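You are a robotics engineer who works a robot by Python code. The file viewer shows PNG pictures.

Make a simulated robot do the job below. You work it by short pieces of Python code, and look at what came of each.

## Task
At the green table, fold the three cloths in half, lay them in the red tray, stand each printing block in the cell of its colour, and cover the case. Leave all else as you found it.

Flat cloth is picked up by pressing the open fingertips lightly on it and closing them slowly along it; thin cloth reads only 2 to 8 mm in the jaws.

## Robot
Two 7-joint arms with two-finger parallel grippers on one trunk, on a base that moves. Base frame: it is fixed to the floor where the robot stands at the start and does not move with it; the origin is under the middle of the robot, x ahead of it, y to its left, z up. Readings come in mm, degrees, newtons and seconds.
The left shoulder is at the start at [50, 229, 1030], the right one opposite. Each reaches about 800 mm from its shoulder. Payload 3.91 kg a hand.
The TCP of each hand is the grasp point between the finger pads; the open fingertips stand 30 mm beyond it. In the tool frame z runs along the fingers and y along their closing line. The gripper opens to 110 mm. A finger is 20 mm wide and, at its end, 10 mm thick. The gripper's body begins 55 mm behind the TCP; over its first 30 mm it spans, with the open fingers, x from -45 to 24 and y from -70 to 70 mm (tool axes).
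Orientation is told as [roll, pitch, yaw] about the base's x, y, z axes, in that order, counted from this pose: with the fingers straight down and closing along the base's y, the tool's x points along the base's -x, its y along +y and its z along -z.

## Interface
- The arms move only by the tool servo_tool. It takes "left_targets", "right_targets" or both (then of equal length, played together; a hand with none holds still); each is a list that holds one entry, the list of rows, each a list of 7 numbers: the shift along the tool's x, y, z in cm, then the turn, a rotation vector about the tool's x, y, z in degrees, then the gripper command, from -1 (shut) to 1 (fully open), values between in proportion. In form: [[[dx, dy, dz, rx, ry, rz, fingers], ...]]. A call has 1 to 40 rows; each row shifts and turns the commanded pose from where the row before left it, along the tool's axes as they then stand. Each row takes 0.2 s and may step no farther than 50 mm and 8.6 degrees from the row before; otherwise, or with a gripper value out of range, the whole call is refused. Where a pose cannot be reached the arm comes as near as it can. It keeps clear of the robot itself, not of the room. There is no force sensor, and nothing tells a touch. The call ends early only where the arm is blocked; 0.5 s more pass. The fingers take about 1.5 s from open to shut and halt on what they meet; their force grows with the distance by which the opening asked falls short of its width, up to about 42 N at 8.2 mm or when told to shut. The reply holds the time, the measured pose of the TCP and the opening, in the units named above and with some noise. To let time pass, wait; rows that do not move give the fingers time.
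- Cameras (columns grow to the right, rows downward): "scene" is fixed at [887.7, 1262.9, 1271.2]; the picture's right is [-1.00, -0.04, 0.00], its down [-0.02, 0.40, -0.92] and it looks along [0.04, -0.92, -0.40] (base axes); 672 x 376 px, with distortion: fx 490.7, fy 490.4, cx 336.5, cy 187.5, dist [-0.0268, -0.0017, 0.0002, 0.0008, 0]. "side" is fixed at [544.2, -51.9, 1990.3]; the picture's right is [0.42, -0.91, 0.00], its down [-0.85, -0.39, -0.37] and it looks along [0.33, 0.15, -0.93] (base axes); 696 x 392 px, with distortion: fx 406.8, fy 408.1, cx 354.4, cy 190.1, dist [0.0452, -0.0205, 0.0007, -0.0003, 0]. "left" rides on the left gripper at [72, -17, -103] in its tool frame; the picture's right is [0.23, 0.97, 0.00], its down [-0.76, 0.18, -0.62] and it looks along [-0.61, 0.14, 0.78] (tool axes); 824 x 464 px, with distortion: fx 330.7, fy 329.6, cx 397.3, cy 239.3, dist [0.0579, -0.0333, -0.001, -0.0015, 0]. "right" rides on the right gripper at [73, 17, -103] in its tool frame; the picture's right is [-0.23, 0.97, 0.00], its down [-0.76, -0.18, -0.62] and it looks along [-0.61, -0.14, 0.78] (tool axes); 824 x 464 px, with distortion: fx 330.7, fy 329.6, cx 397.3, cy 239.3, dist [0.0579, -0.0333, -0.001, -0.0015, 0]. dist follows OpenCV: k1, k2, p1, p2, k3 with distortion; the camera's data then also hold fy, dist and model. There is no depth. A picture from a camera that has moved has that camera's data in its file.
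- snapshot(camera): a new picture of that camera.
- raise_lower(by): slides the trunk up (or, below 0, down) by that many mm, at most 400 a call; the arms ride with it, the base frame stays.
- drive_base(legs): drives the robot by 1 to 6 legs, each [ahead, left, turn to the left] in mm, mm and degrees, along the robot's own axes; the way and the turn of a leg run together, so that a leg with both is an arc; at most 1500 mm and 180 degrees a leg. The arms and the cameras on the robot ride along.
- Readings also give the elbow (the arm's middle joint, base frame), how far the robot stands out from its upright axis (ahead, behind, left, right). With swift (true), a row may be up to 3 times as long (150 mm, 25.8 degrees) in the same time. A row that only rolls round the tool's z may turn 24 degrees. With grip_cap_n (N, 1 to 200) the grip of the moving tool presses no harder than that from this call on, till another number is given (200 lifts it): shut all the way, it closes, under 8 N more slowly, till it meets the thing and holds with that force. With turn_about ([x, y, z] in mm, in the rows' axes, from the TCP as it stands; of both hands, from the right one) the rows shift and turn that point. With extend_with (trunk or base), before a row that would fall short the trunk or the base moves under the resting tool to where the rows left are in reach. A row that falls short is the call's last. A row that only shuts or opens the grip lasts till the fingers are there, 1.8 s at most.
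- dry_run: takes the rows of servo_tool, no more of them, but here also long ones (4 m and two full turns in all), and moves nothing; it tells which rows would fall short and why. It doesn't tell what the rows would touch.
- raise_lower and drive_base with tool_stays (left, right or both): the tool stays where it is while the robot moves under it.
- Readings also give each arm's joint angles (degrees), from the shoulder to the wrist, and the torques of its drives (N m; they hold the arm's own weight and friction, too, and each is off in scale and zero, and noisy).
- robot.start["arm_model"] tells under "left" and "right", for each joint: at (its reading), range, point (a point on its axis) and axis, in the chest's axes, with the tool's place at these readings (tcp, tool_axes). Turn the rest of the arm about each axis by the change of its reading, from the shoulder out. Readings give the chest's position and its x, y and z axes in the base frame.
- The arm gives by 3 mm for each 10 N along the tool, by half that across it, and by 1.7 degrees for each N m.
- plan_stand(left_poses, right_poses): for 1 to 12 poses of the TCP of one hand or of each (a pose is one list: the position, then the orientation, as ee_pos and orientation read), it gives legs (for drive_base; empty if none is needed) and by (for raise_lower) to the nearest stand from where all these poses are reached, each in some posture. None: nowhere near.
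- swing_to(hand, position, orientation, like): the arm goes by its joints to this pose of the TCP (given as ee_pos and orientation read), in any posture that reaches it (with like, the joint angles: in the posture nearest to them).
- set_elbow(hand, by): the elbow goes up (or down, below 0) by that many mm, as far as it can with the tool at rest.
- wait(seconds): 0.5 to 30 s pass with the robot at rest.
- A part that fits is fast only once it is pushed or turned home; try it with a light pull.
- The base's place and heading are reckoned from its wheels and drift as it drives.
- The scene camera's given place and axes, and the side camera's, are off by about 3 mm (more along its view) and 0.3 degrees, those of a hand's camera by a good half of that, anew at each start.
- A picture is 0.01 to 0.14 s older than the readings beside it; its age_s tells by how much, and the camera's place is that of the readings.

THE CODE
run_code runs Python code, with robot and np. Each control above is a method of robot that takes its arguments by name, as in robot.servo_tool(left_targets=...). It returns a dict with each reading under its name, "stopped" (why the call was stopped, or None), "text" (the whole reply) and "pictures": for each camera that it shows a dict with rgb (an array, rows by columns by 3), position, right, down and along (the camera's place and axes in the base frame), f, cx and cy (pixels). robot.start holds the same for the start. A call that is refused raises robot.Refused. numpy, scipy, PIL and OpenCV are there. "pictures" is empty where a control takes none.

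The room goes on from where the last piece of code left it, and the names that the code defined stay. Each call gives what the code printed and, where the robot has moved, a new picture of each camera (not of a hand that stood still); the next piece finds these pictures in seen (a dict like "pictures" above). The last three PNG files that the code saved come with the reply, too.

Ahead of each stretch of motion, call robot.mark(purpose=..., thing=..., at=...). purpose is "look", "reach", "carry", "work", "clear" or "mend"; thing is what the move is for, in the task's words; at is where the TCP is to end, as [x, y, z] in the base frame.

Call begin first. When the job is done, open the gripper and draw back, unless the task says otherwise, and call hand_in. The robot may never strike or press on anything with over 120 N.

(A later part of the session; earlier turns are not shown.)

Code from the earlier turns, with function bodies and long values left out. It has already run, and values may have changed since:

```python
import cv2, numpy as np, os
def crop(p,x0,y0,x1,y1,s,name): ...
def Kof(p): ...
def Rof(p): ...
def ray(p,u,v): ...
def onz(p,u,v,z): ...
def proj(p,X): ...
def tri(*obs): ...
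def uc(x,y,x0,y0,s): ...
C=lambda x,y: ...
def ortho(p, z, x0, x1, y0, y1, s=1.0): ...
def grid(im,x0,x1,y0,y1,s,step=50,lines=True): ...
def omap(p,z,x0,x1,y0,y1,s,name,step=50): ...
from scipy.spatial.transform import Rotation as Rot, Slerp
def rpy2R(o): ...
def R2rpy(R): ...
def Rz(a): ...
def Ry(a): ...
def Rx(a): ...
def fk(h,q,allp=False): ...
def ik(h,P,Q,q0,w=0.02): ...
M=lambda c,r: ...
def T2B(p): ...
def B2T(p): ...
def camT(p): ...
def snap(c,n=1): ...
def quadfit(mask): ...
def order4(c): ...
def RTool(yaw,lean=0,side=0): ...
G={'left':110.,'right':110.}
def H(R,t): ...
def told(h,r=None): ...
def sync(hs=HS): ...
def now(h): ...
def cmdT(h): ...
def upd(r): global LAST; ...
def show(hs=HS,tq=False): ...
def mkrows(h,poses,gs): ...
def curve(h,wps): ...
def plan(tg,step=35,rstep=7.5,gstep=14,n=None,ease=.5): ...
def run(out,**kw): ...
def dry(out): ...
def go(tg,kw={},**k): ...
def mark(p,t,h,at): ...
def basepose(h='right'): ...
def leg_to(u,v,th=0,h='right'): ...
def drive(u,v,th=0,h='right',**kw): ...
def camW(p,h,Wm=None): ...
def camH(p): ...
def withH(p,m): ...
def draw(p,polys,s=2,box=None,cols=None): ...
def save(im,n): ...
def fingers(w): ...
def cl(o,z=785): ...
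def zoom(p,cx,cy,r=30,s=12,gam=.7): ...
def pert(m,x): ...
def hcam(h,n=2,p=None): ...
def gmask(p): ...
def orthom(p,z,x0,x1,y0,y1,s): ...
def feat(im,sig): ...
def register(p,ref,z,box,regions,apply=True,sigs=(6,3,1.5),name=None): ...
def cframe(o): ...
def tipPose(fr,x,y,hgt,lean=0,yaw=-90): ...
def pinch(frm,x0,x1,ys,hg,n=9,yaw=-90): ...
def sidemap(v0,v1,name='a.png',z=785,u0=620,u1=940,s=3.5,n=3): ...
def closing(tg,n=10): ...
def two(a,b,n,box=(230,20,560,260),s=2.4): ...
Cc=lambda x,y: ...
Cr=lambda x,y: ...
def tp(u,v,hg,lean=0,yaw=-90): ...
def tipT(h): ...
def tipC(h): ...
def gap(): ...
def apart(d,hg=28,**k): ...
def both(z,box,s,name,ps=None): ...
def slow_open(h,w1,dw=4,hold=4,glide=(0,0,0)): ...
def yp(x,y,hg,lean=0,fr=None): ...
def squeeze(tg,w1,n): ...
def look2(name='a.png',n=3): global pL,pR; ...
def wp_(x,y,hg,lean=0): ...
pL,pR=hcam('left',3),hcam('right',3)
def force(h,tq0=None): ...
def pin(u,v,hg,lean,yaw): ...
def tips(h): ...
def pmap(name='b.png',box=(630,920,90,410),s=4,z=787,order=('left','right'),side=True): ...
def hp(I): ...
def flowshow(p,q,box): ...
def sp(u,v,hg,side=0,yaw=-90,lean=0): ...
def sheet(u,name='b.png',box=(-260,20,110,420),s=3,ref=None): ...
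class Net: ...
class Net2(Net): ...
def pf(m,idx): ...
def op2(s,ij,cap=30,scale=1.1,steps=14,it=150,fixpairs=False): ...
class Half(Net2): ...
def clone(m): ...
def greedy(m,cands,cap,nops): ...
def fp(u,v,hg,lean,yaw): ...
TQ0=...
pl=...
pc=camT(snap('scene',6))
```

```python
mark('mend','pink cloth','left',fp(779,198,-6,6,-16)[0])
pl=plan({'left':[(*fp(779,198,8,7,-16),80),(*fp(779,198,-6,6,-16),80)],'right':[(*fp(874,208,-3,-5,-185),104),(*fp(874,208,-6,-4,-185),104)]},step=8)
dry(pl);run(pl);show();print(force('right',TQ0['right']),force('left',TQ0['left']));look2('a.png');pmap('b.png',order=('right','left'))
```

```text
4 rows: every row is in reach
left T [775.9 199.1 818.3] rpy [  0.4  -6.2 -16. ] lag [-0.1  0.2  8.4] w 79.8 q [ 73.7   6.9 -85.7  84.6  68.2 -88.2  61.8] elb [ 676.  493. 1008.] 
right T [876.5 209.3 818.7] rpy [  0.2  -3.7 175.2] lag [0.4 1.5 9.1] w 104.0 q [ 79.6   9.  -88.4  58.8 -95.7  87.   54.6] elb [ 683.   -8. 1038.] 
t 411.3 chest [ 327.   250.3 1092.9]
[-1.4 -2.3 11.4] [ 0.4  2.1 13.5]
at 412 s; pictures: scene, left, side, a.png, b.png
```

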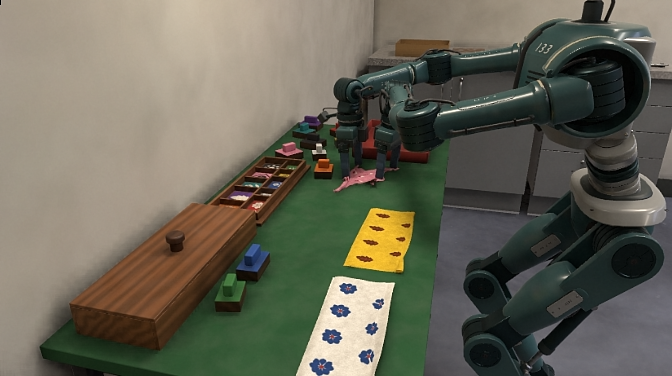

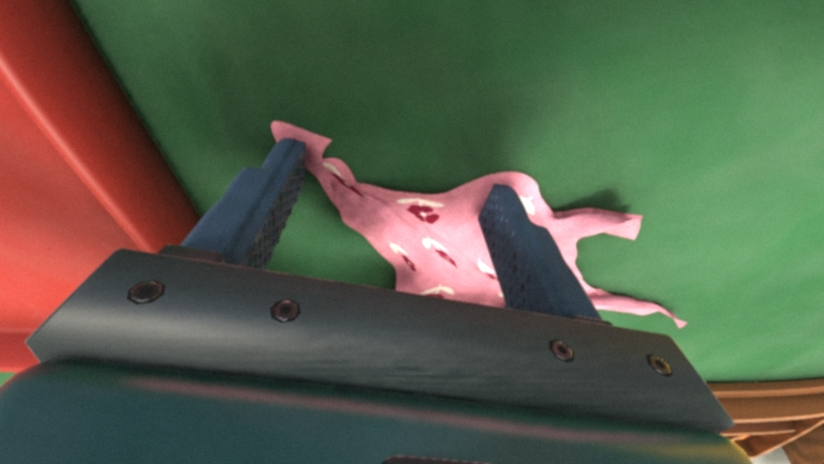

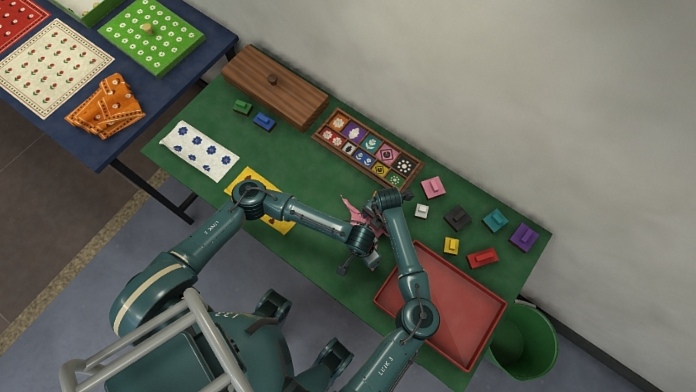

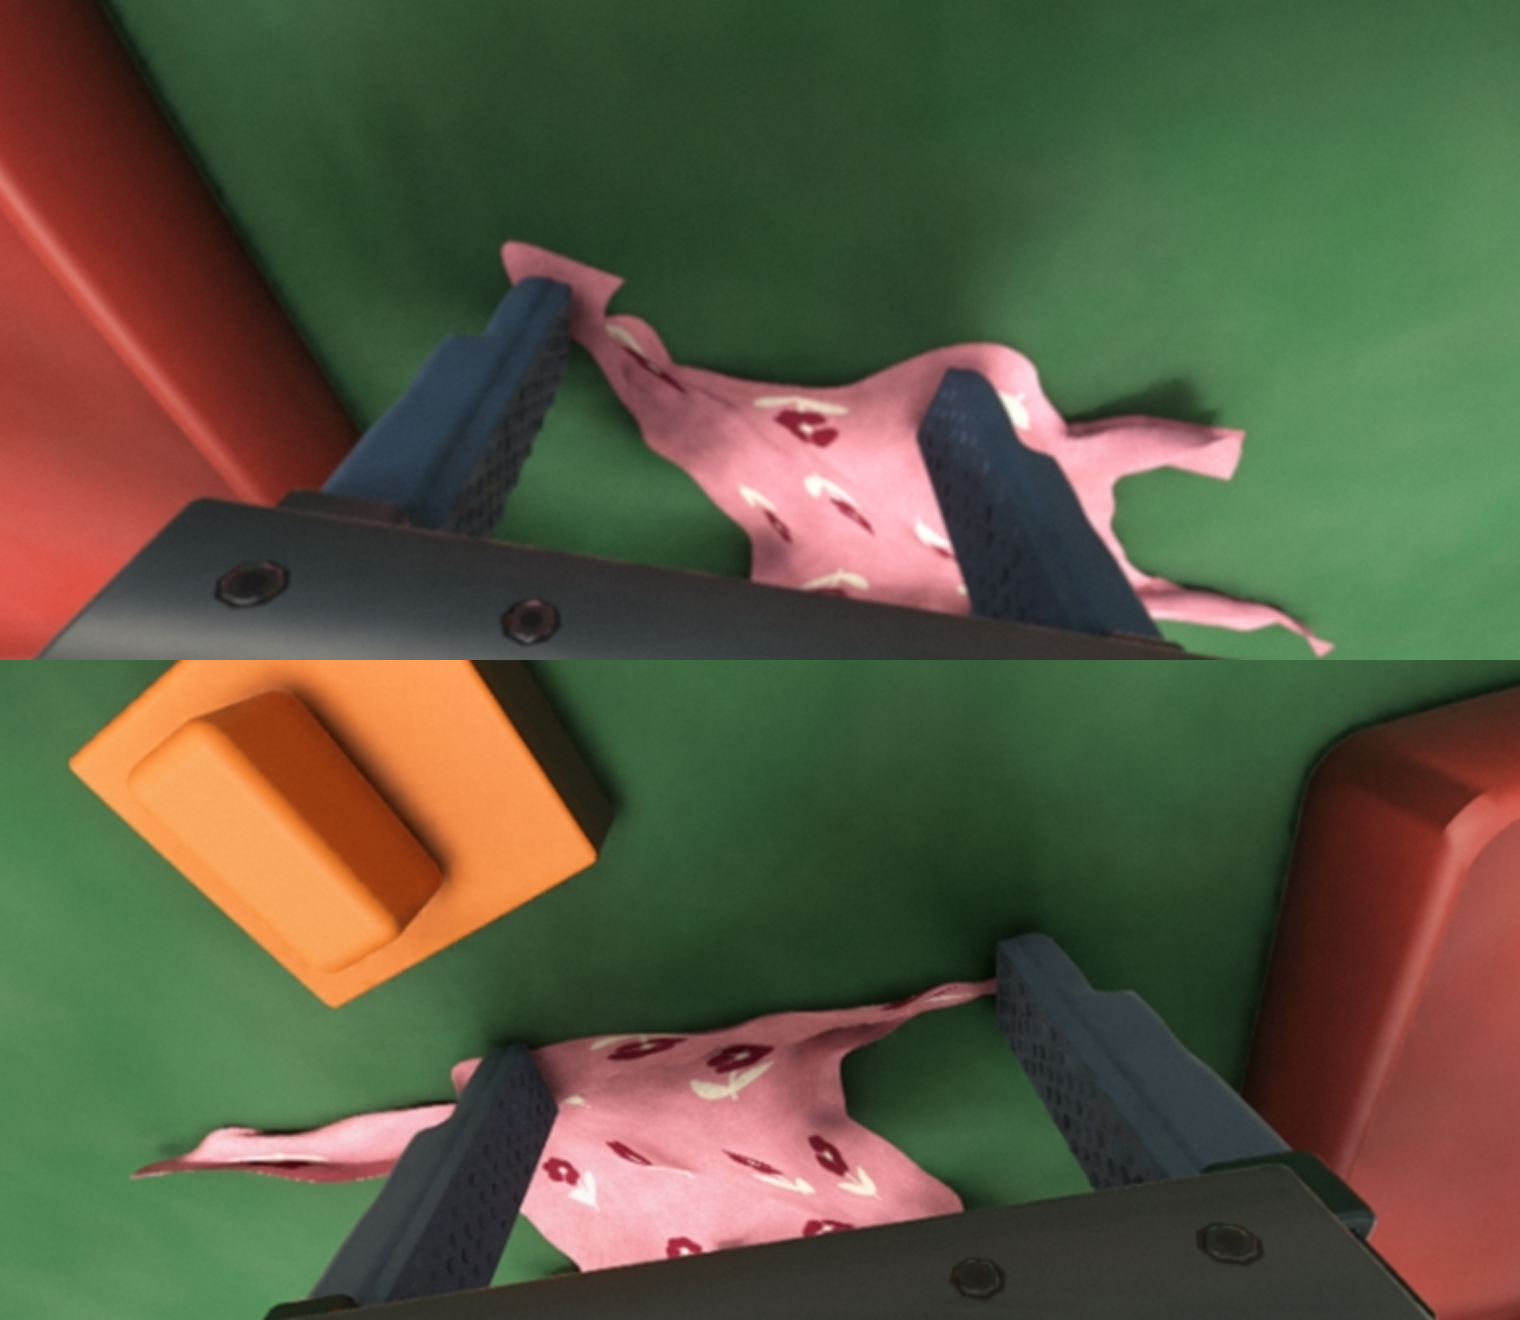

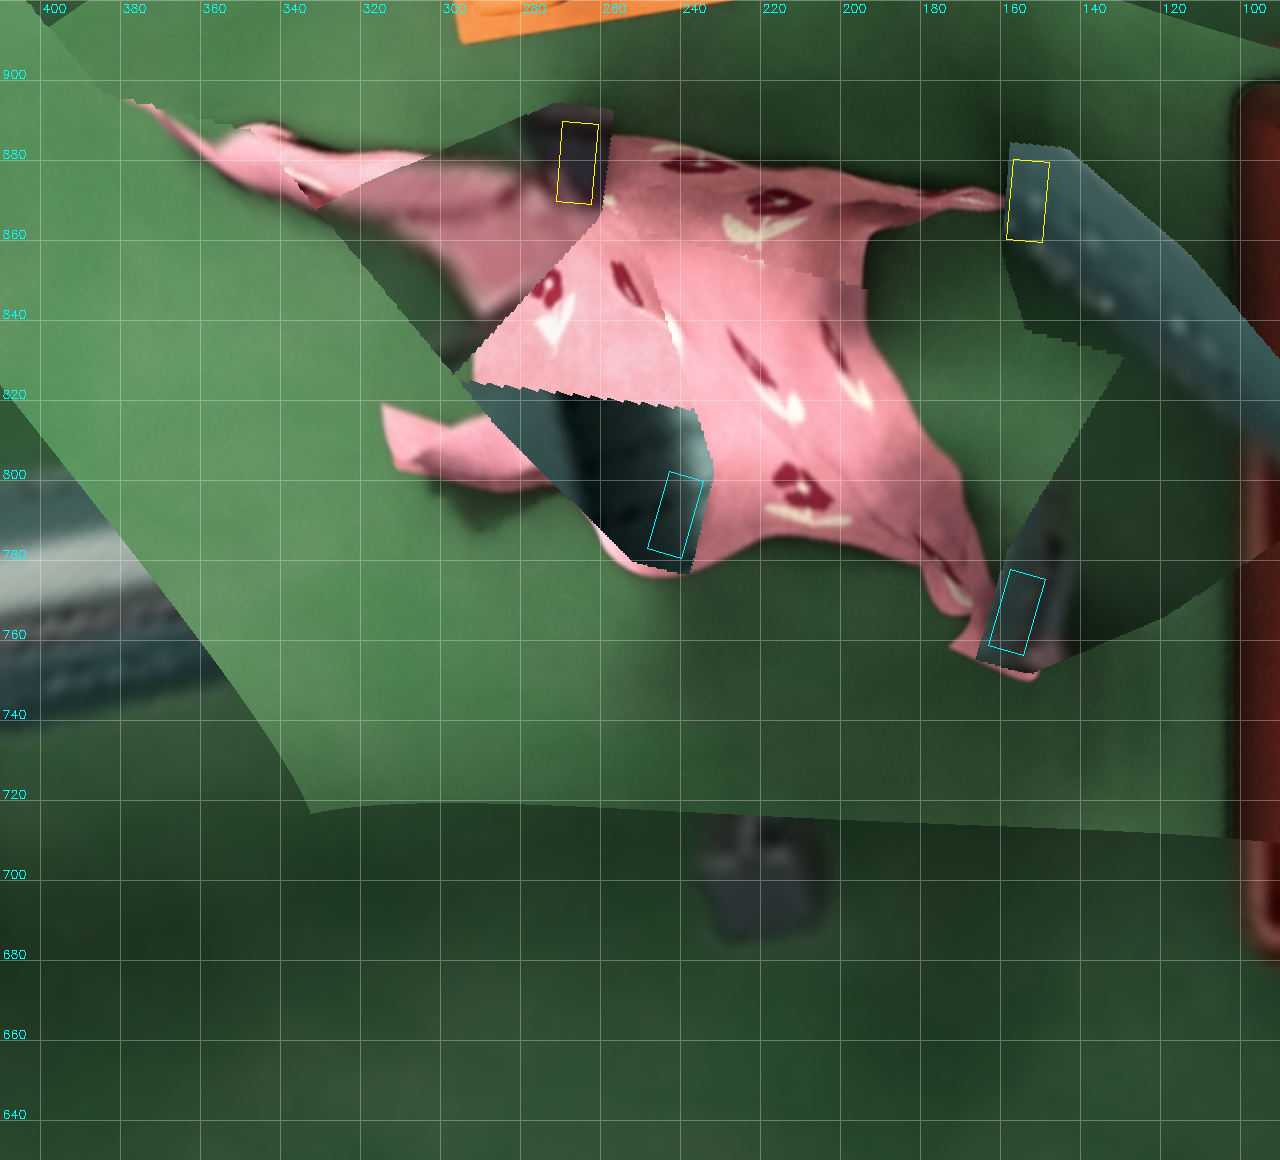

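```python
def slide(tg,n=6):
    out={}
    for h,(p1,R1,w1) in tg.items():
        c=cmdT(h);ts=np.arange(1,n+1)/n;sl=Slerp([0,1],Rot.from_matrix([c[:3,:3],R1]))
        rows,end=mkrows(h,[H(sl(t).as_matrix(),c[:3,3]+(p1-c[:3,3])*t+np.array([0,0,.02*(-1)**i])) for i,t in enumerate(ts)],G[h]+(w1-G[h])*ts);out[h]=(rows,end,w1)
    return run(out)
def st():
    show();print('F',force('right',TQ0['right']),force('left',TQ0['left']));look2('a.png');pmap('b.png',order=('right','left'))
mark('mend','pink cloth','left',fp(738,200,-10,3,-12)[0])
slide({'left':(*fp(738,201,-10,3,-12),92),'right':(*fp(874,208,-9,-1,-185),104)},7);st()
```

```text
left T [744.6 200.9 818. ] rpy [  0.3  -5.  -12.1] lag [ 8.1 -0.5 12.5] w 92.0 q [ 72.2   8.  -85.3  91.1  67.8 -91.   70.5] elb [ 673.  498. 1000.] 
right T [874.8 209.4 818.6] rpy [  0.3  -0.9 175.2] lag [ 0.3  1.4 12.5] w 104.0 q [ 79.8  10.4 -89.1  62.7 -97.7  85.4  57.3] elb [ 683.  -15. 1038.] 
t 414.3 chest [ 327.3  250.1 1092.7]
F [-4.8 -4.8 17.9] [17.6 -0.7 18.6]
at 414 s; pictures: scene, left, side, a.png, b.png
```

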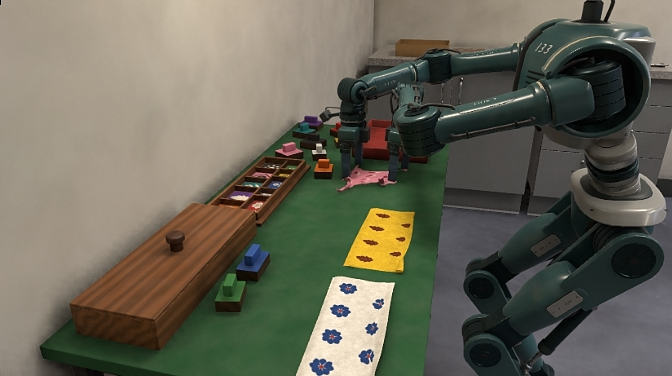

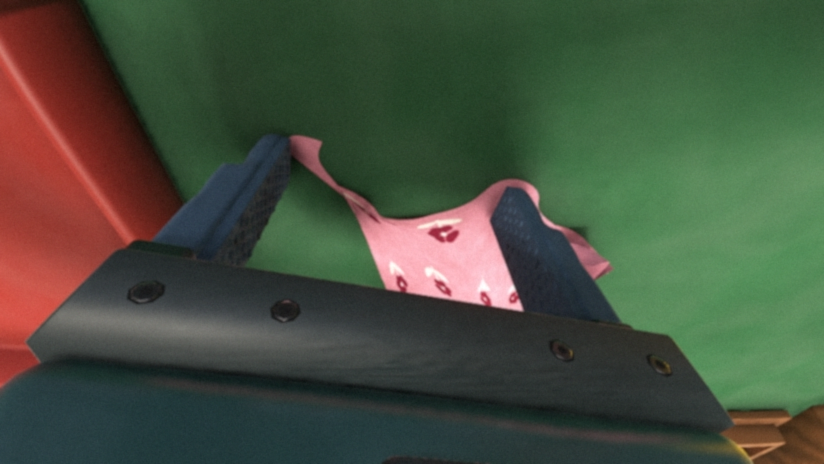

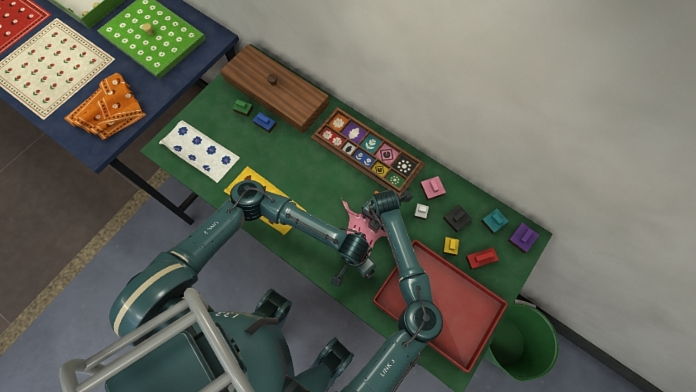

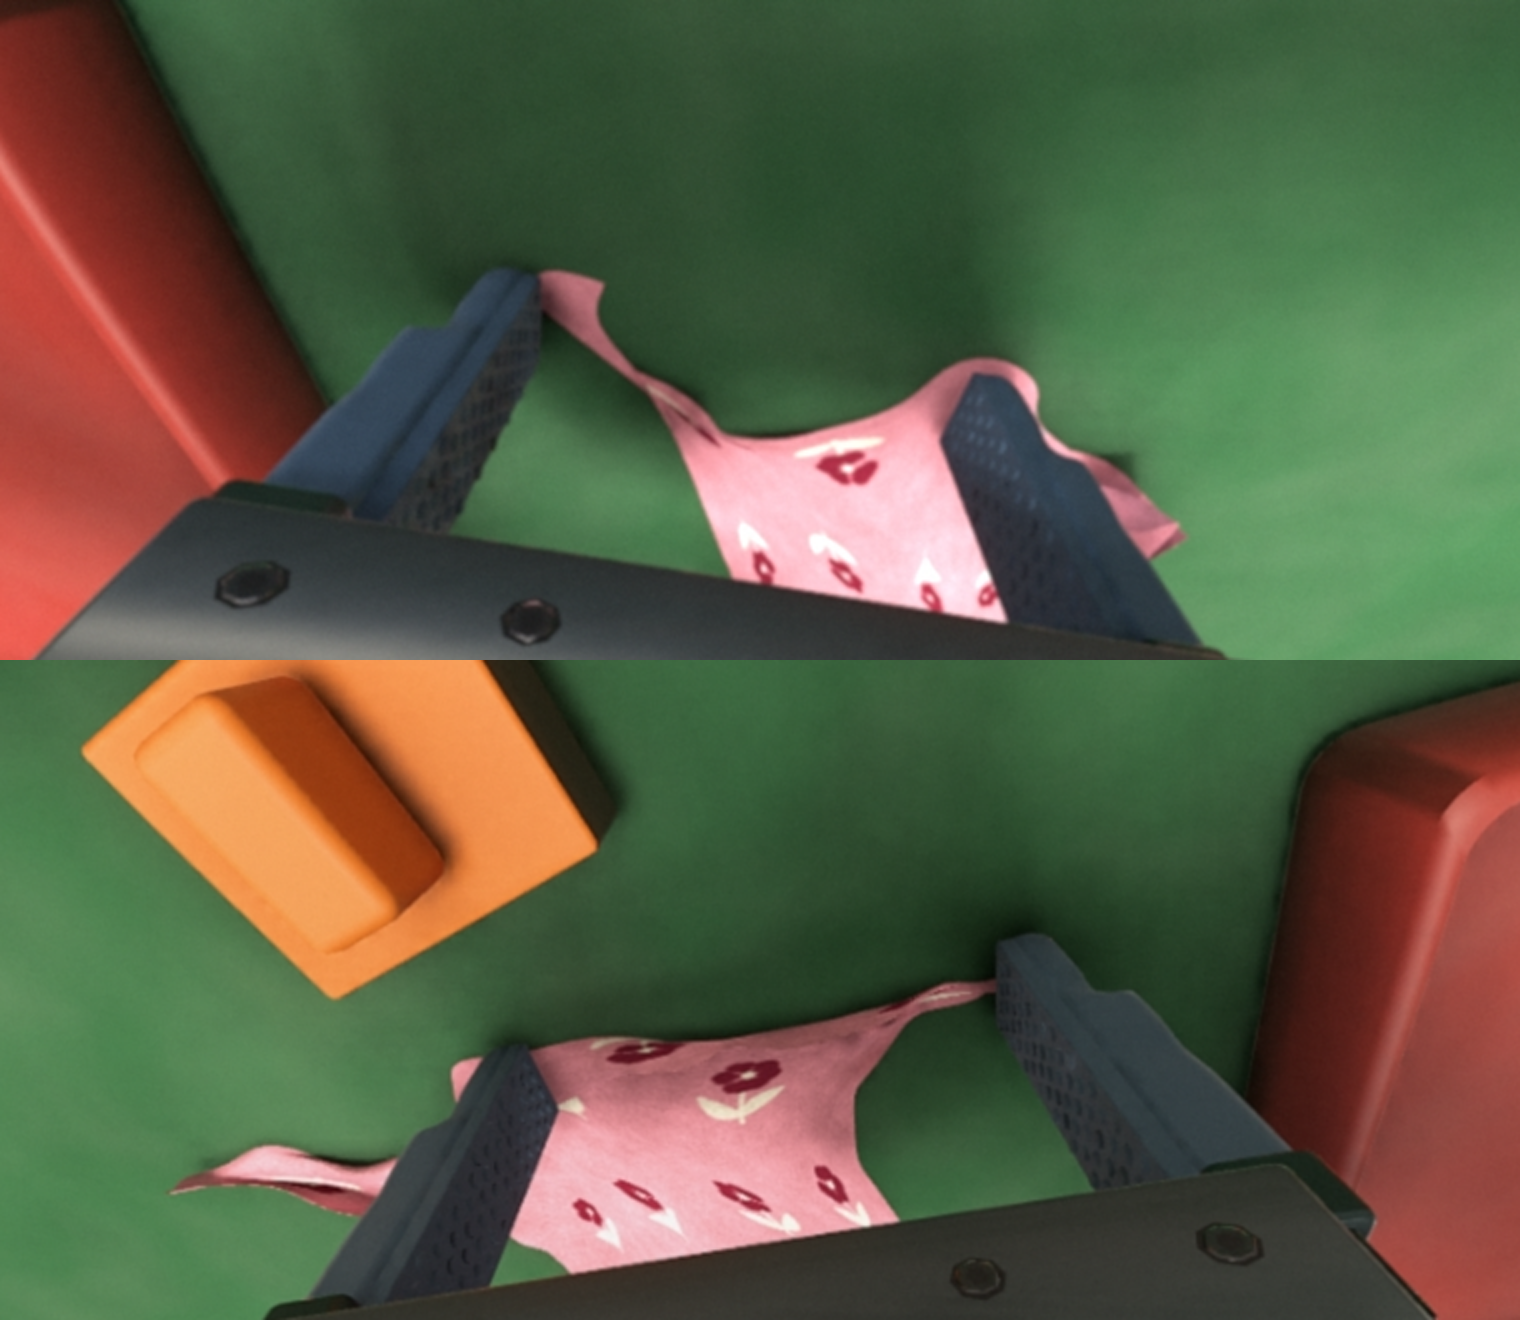

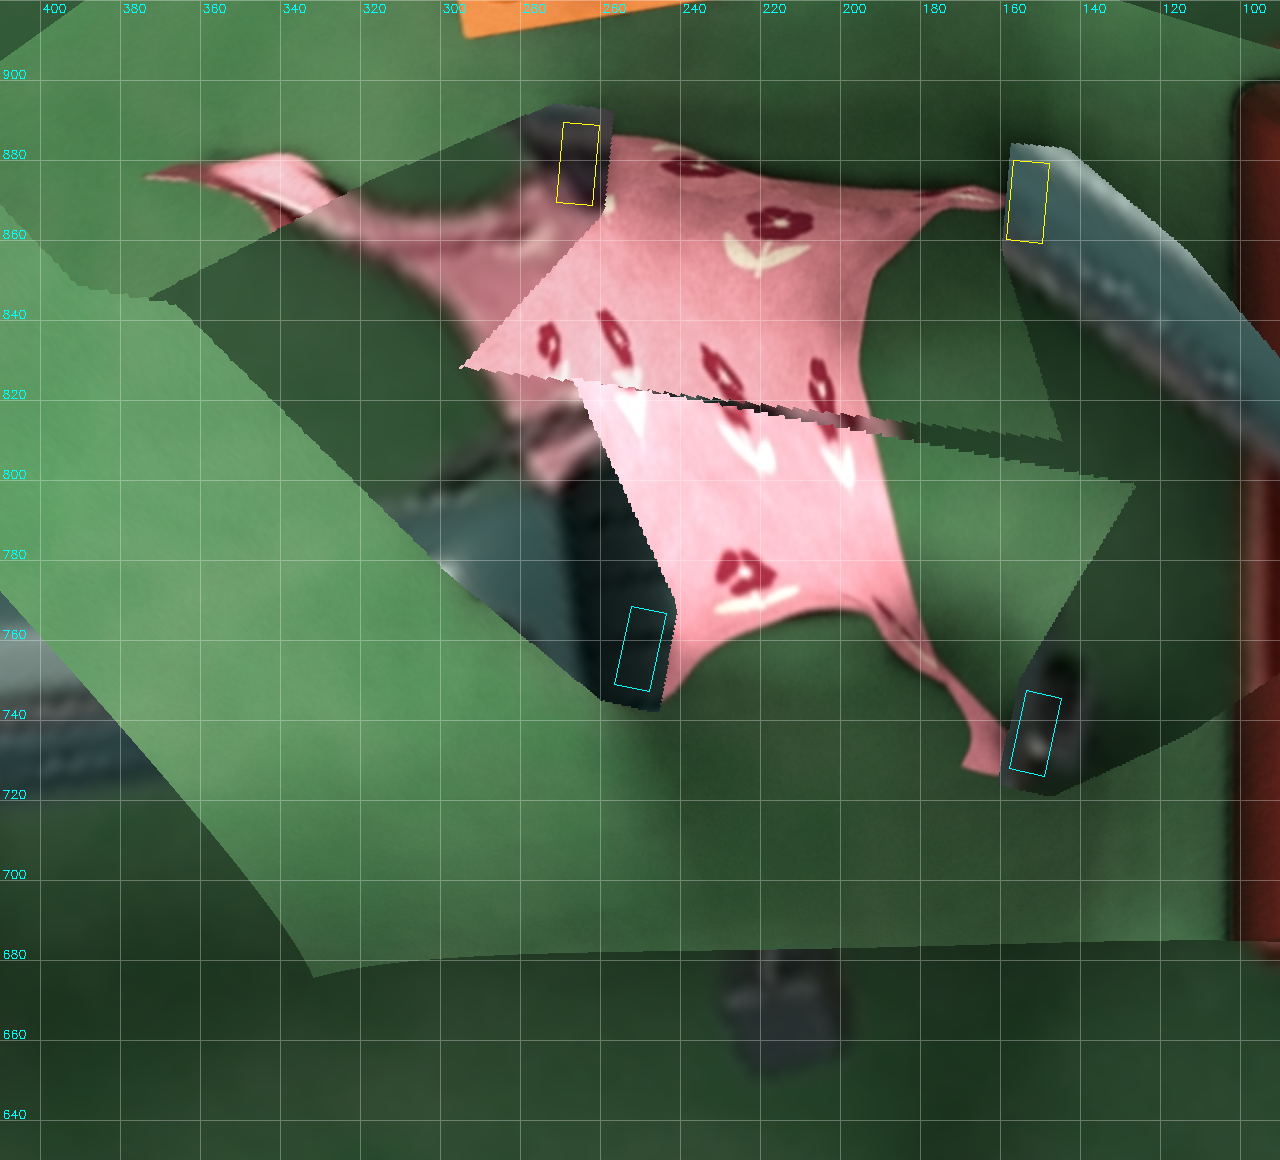

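```python
def fr(u,v,hg,lean,yaw,roll=0):
    p,R=fp(u,v,hg,lean,yaw);tip=p+30*R[:,2];a=yaw if abs(yaw)<90 else yaw+180
    R2=Rz(a)@Rx(roll)@Rz(-a)@R;return tip-30*R2[:,2],R2
slide({'left':(*fr(746,201,7,5,-12,.3),92)},2)
slide({'left':(*fr(750,207,7,6,-14,.3),80)},3)
slide({'left':(*fr(750,207,-6,6,-14,.3),80)},2);st()
```

```text
left T [747.9 207.7 818.2] rpy [  0.4  -6.3 -14.3] lag [1.  0.1 8.3] w 79.8 q [ 72.7   9.5 -86.3  92.2  67.2 -89.4  68.4] elb [ 673.  507. 1004.] 
right T [874.7 209.3 818.6] rpy [  0.3  -0.8 175.2] lag [ 0.2  1.4 12.5] w 104.0 q [ 79.6  10.4 -89.3  62.5 -97.9  85.   57.2] elb [ 683.  -15. 1039.] 
t 417.7 chest [ 326.3  250.4 1095.1]
F [-3.8 -5.4 17.5] [-0.4  4.5 16.1]
at 420 s; pictures: scene, left, side, a.png, b.png
```

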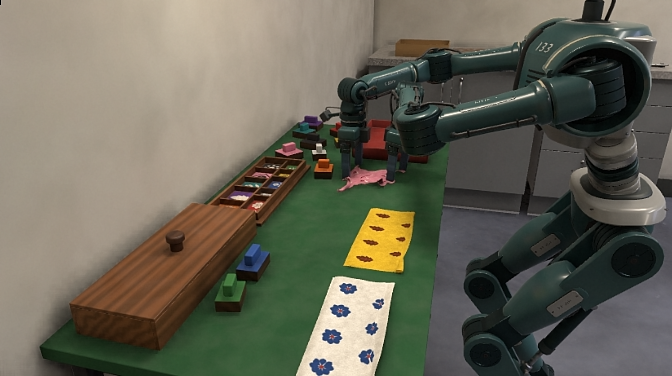

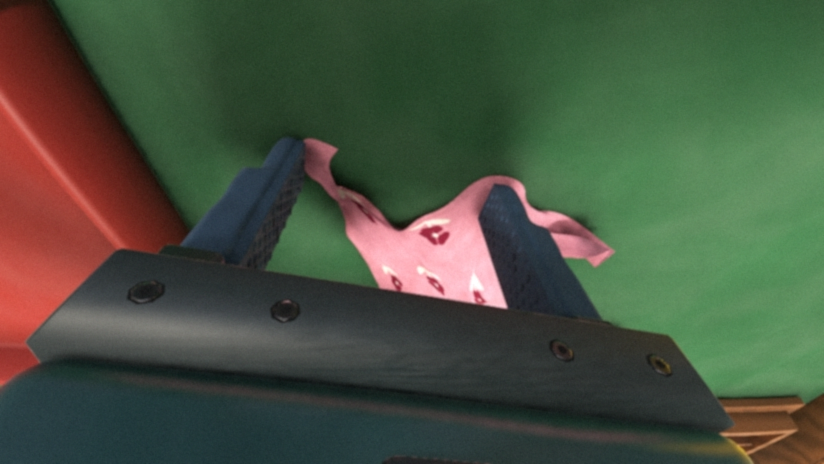

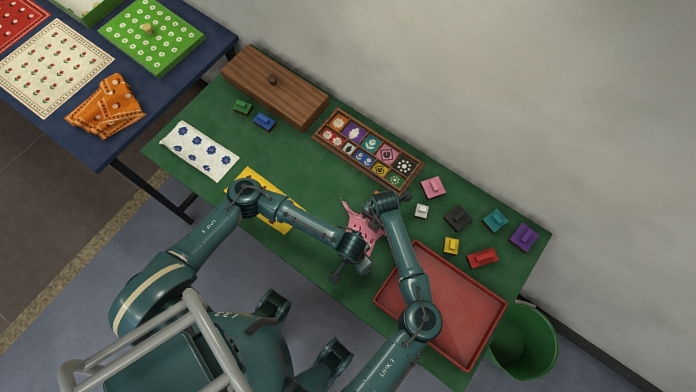

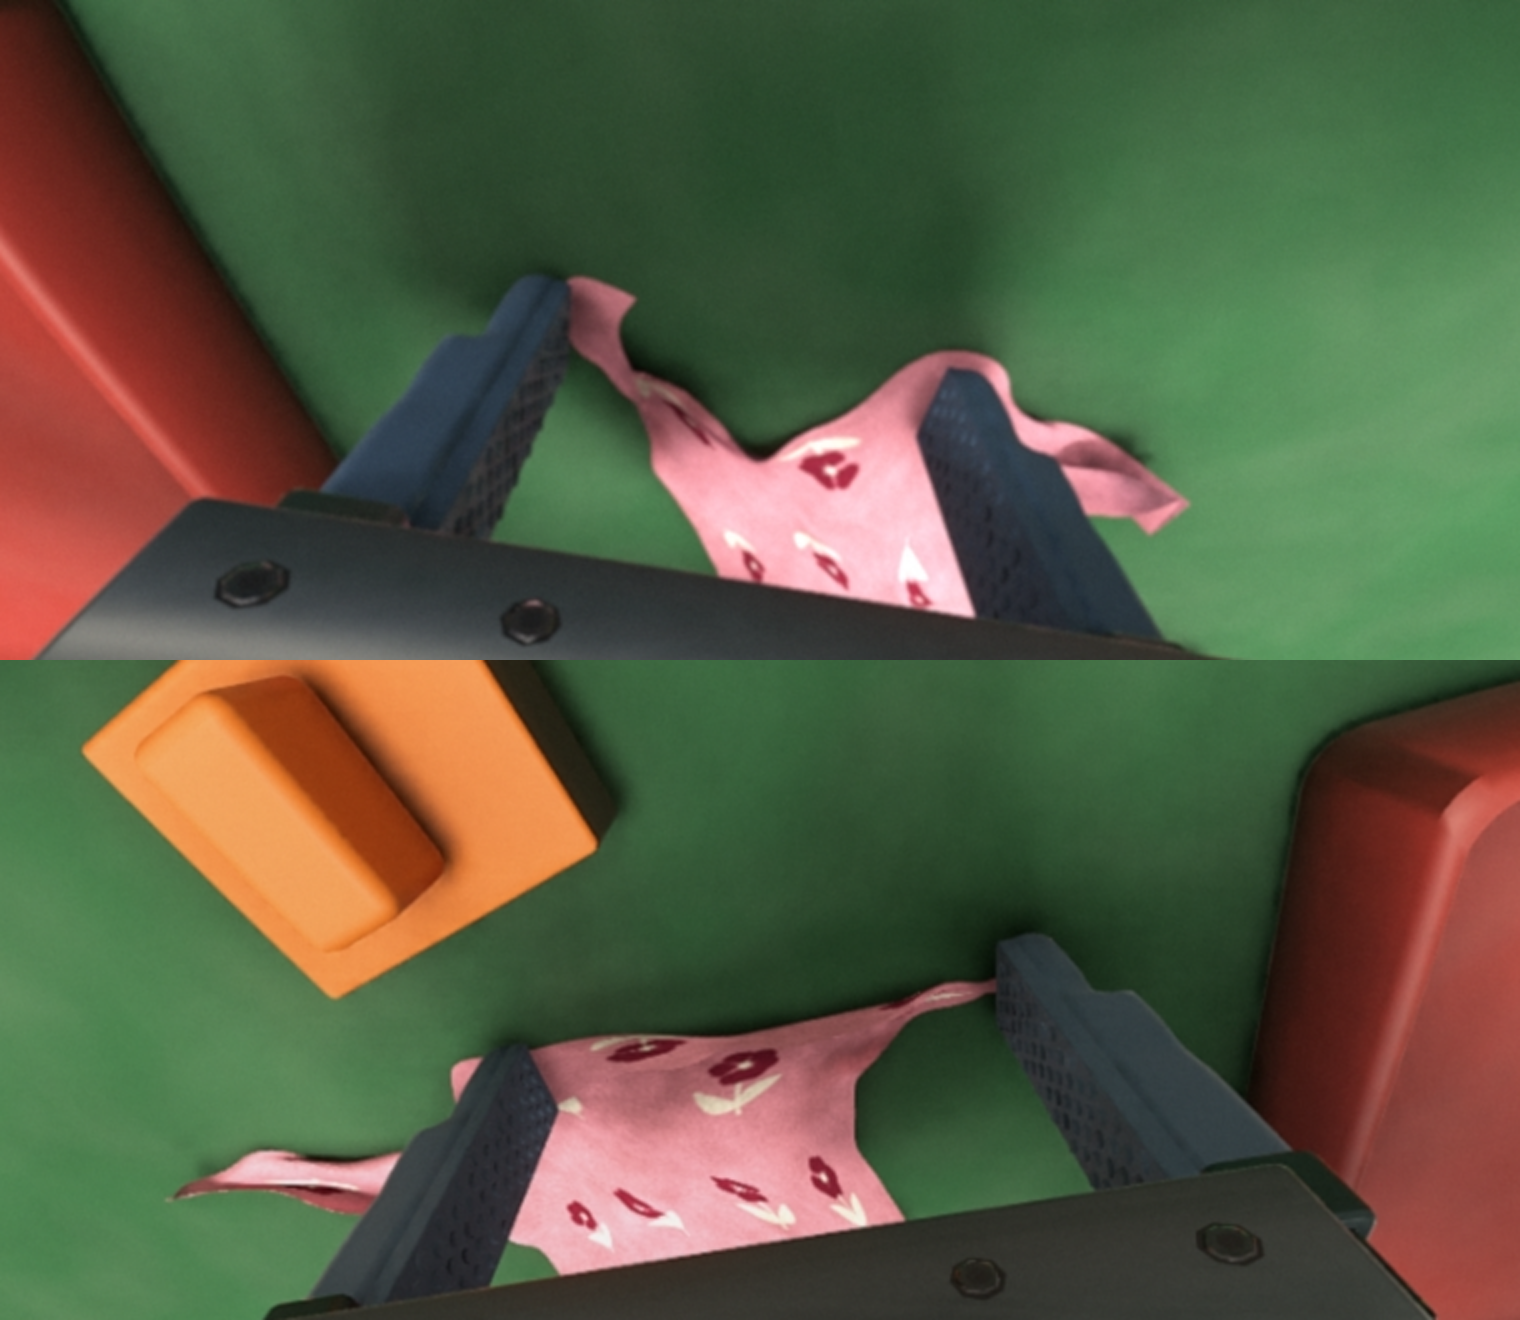

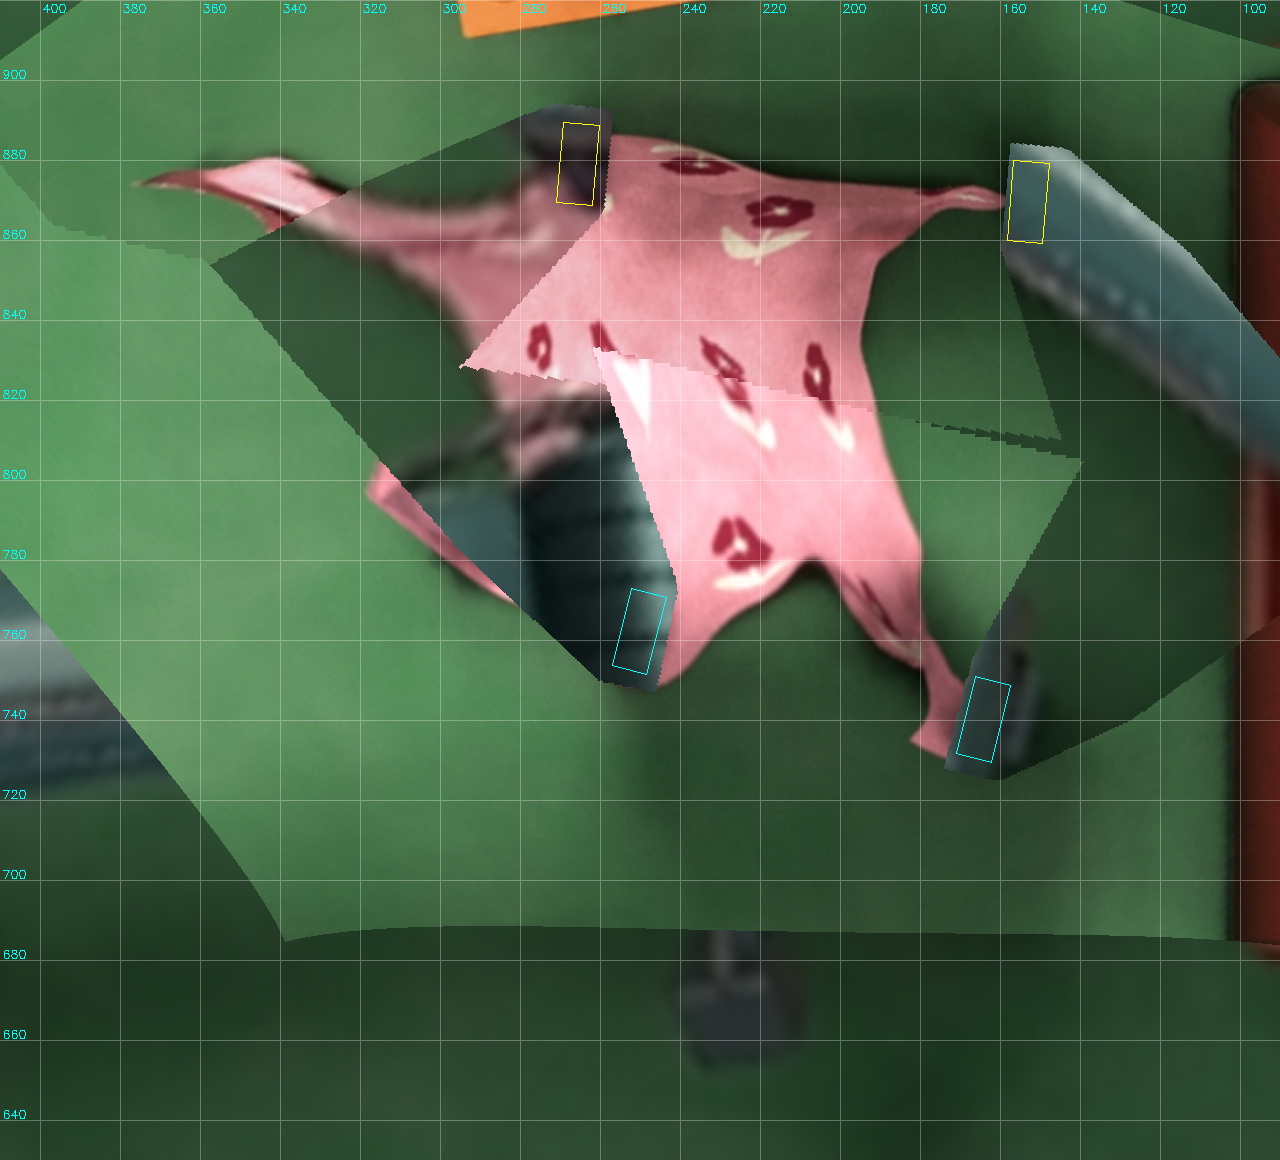

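```python
slide({'left':(*fr(720,206,-6,4,-11,.4),90)},4);st()
```

```text
left T [724.9 206.6 817.4] rpy [  0.7  -5.2 -11. ] lag [7.  0.4 7.8] w 89.9 q [ 71.6   9.4 -86.1  96.1  66.9 -92.   75.2] elb [671. 506. 998.] 
right T [874.8 209.4 818.6] rpy [  0.3  -1.  175.2] lag [ 0.3  1.4 12.5] w 104.0 q [ 79.7  10.4 -89.2  62.6 -97.8  85.2  57.3] elb [ 683.  -15. 1039.] 
t 423.4 chest [ 327.4  250.3 1094.5]
F [-5.4 -5.3 18.1] [14.7 -0.  12.8]
at 424 s; pictures: scene, left, side, a.png, b.png
```

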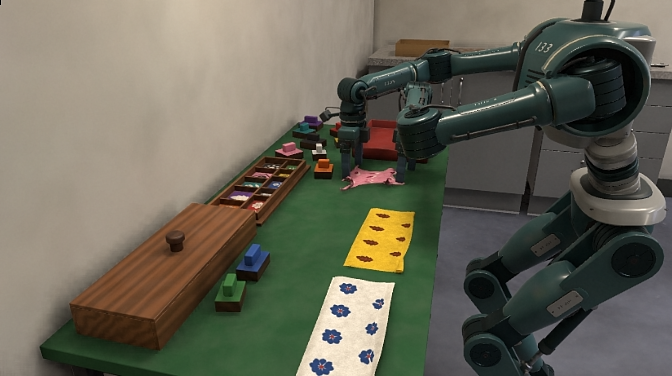

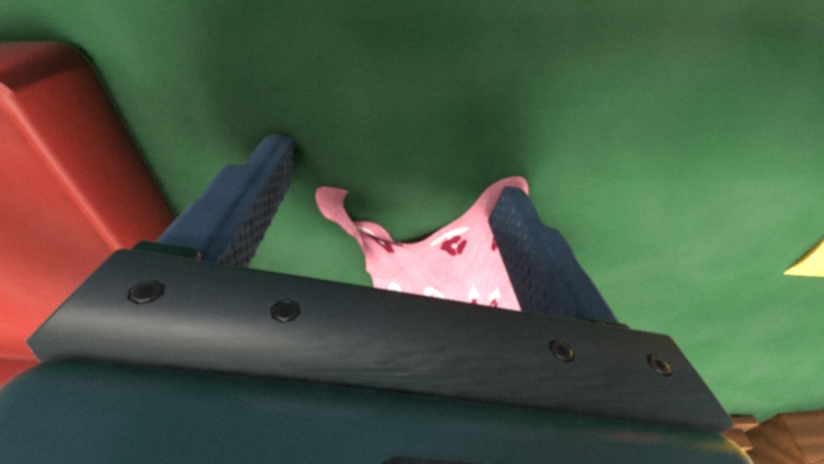

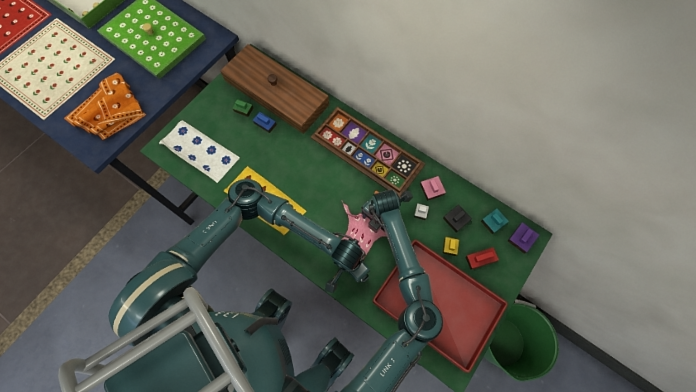

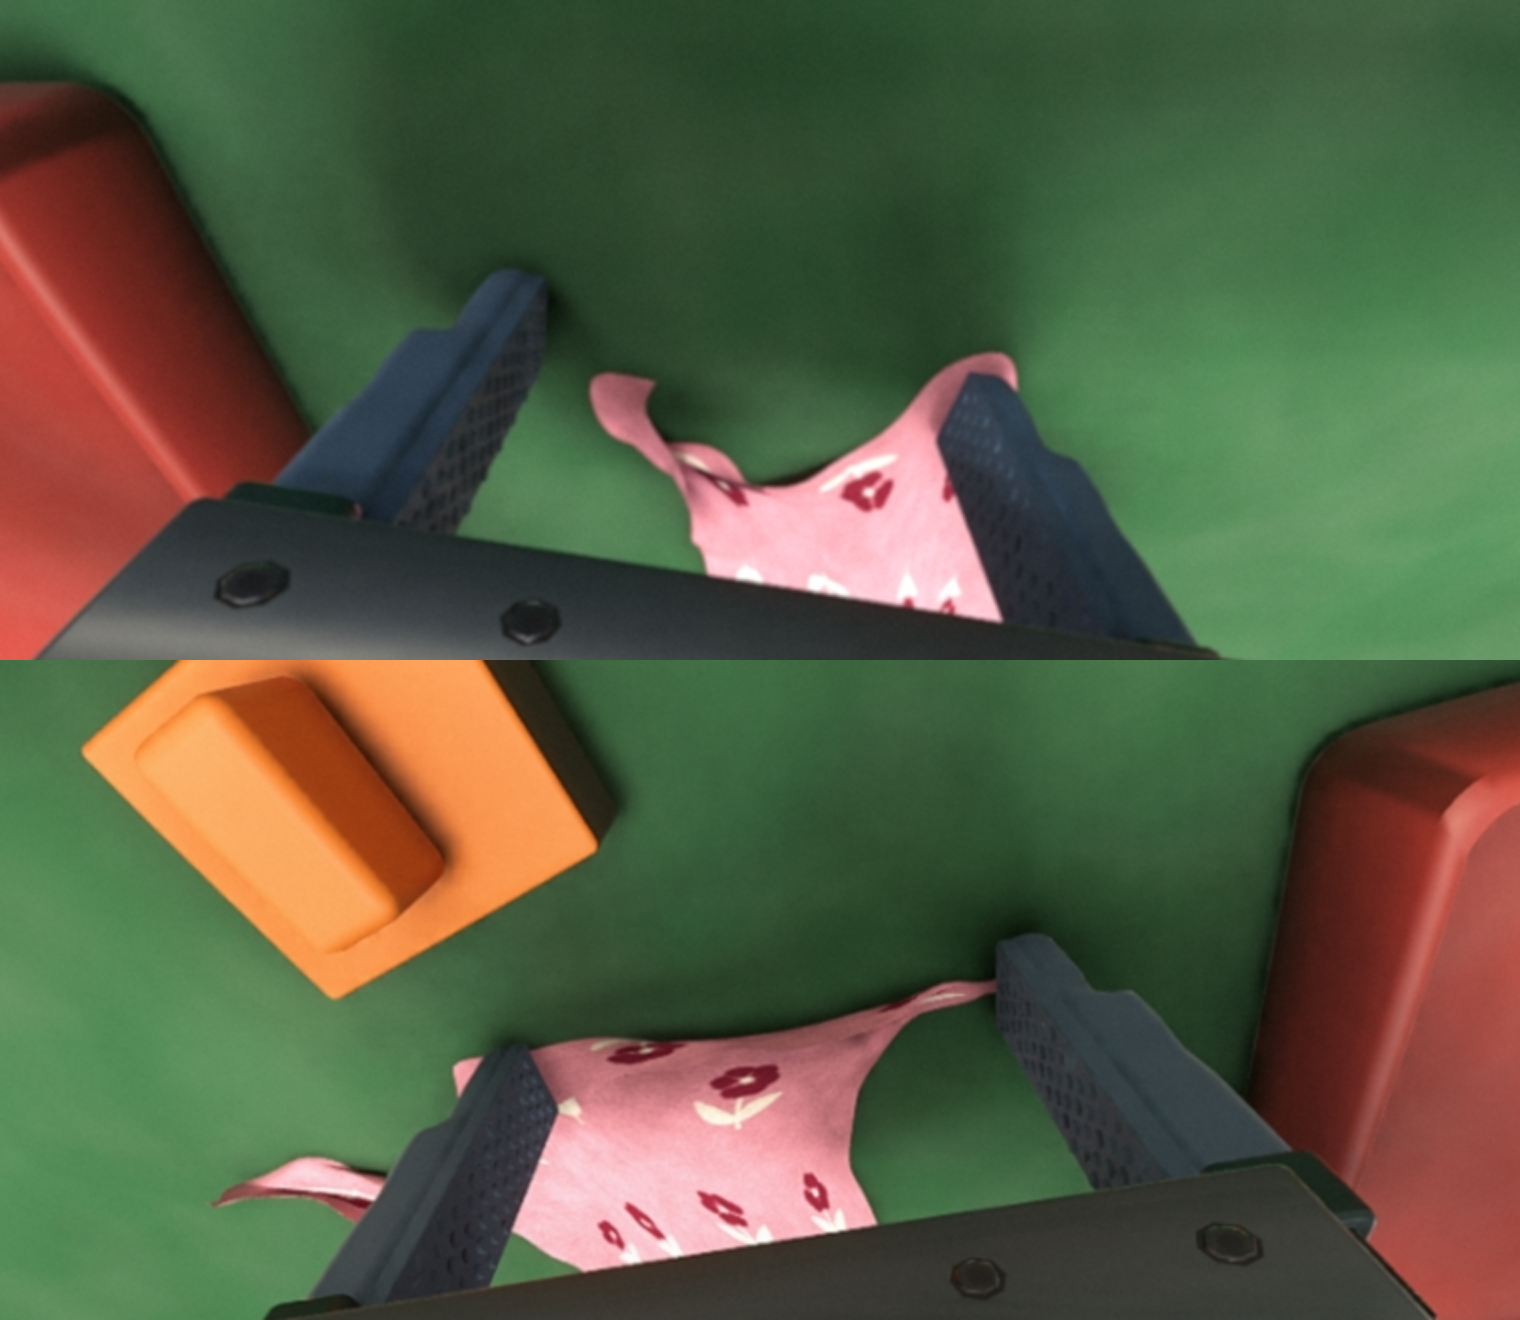

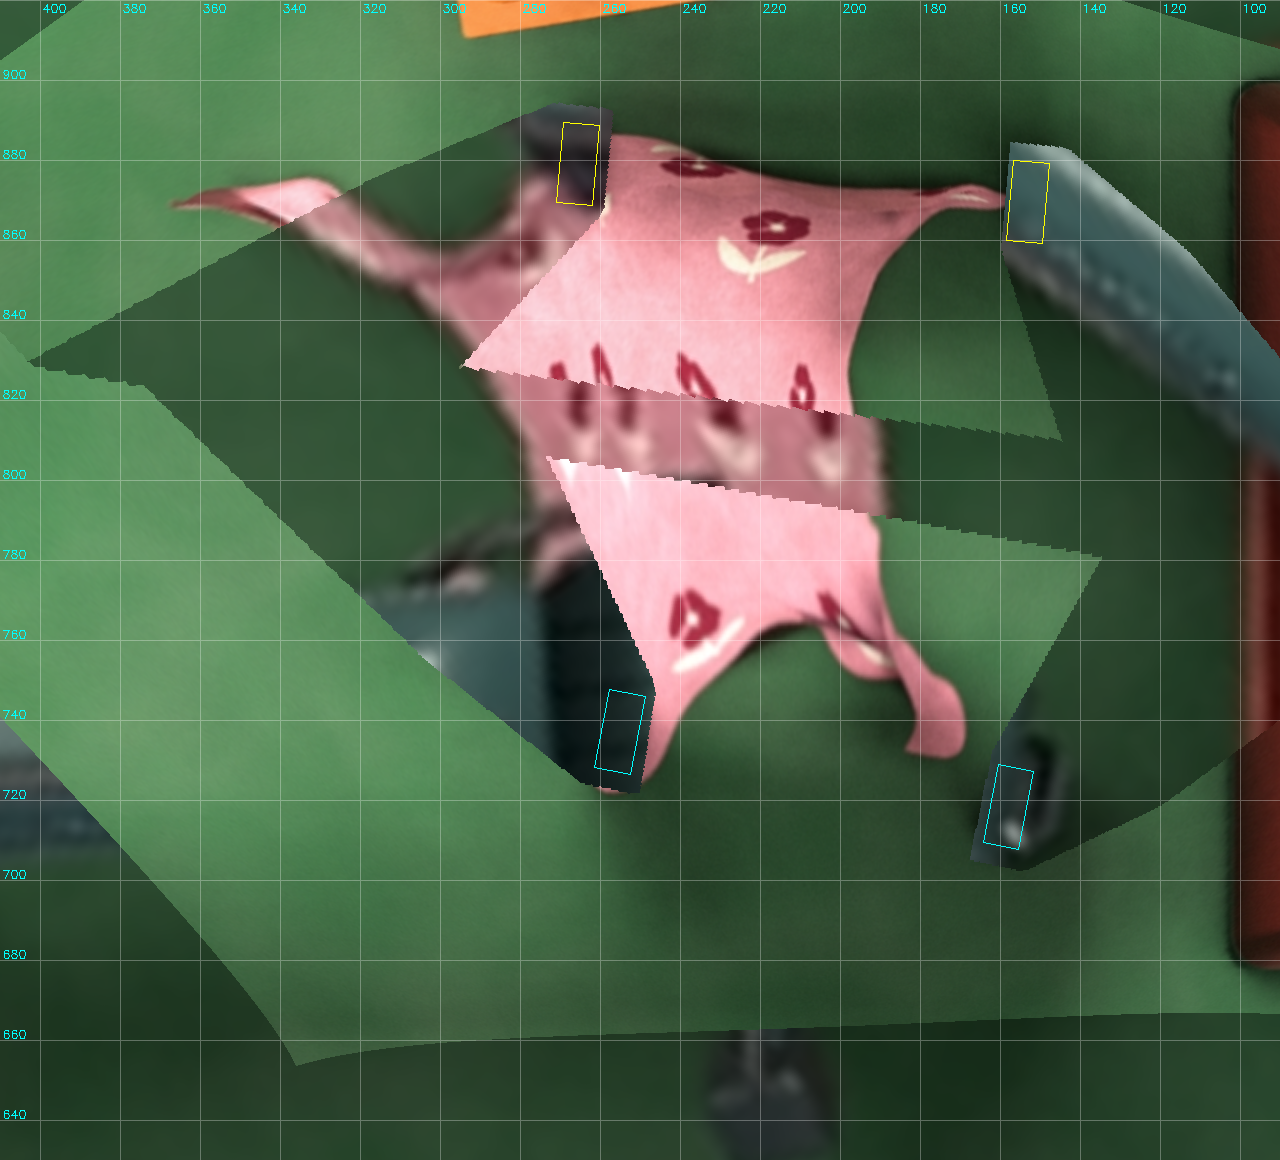

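```python
pc=camT(snap('scene',8));crop(pc,365,155,425,195,16,'c.png')
ps=camT(snap('side',8));omap(ps,787,680,920,120,400,4,'b.png',20)
pw=camW(pL,'left')
for z in (787,792,797,802):
    X=onz(pw,20+655/2,383/2,z);Y=onz(pw,20+592/2,385/2,z);print(z,X,Y,(proj(pc,X)-[365,155])*16,(proj(pc,Y)-[365,155])*16)
```

```text
787 [733.  183.8 787. ] [734.2 169.6 787. ] [[631.2 280.6]] [[633.6 250. ]]
792 [729.4 184.6 792. ] [730.6 171.  792. ] [[653.9 256.4]] [[656.1 227.2]]
797 [725.8 185.5 797. ] [726.9 172.4 797. ] [[676.8 232.2]] [[678.6 204.3]]
802 [722.2 186.3 802. ] [723.2 173.9 802. ] [[699.8 207.8]] [[701.4 181.3]]
at 424 s; pictures: c.png, b.png
```

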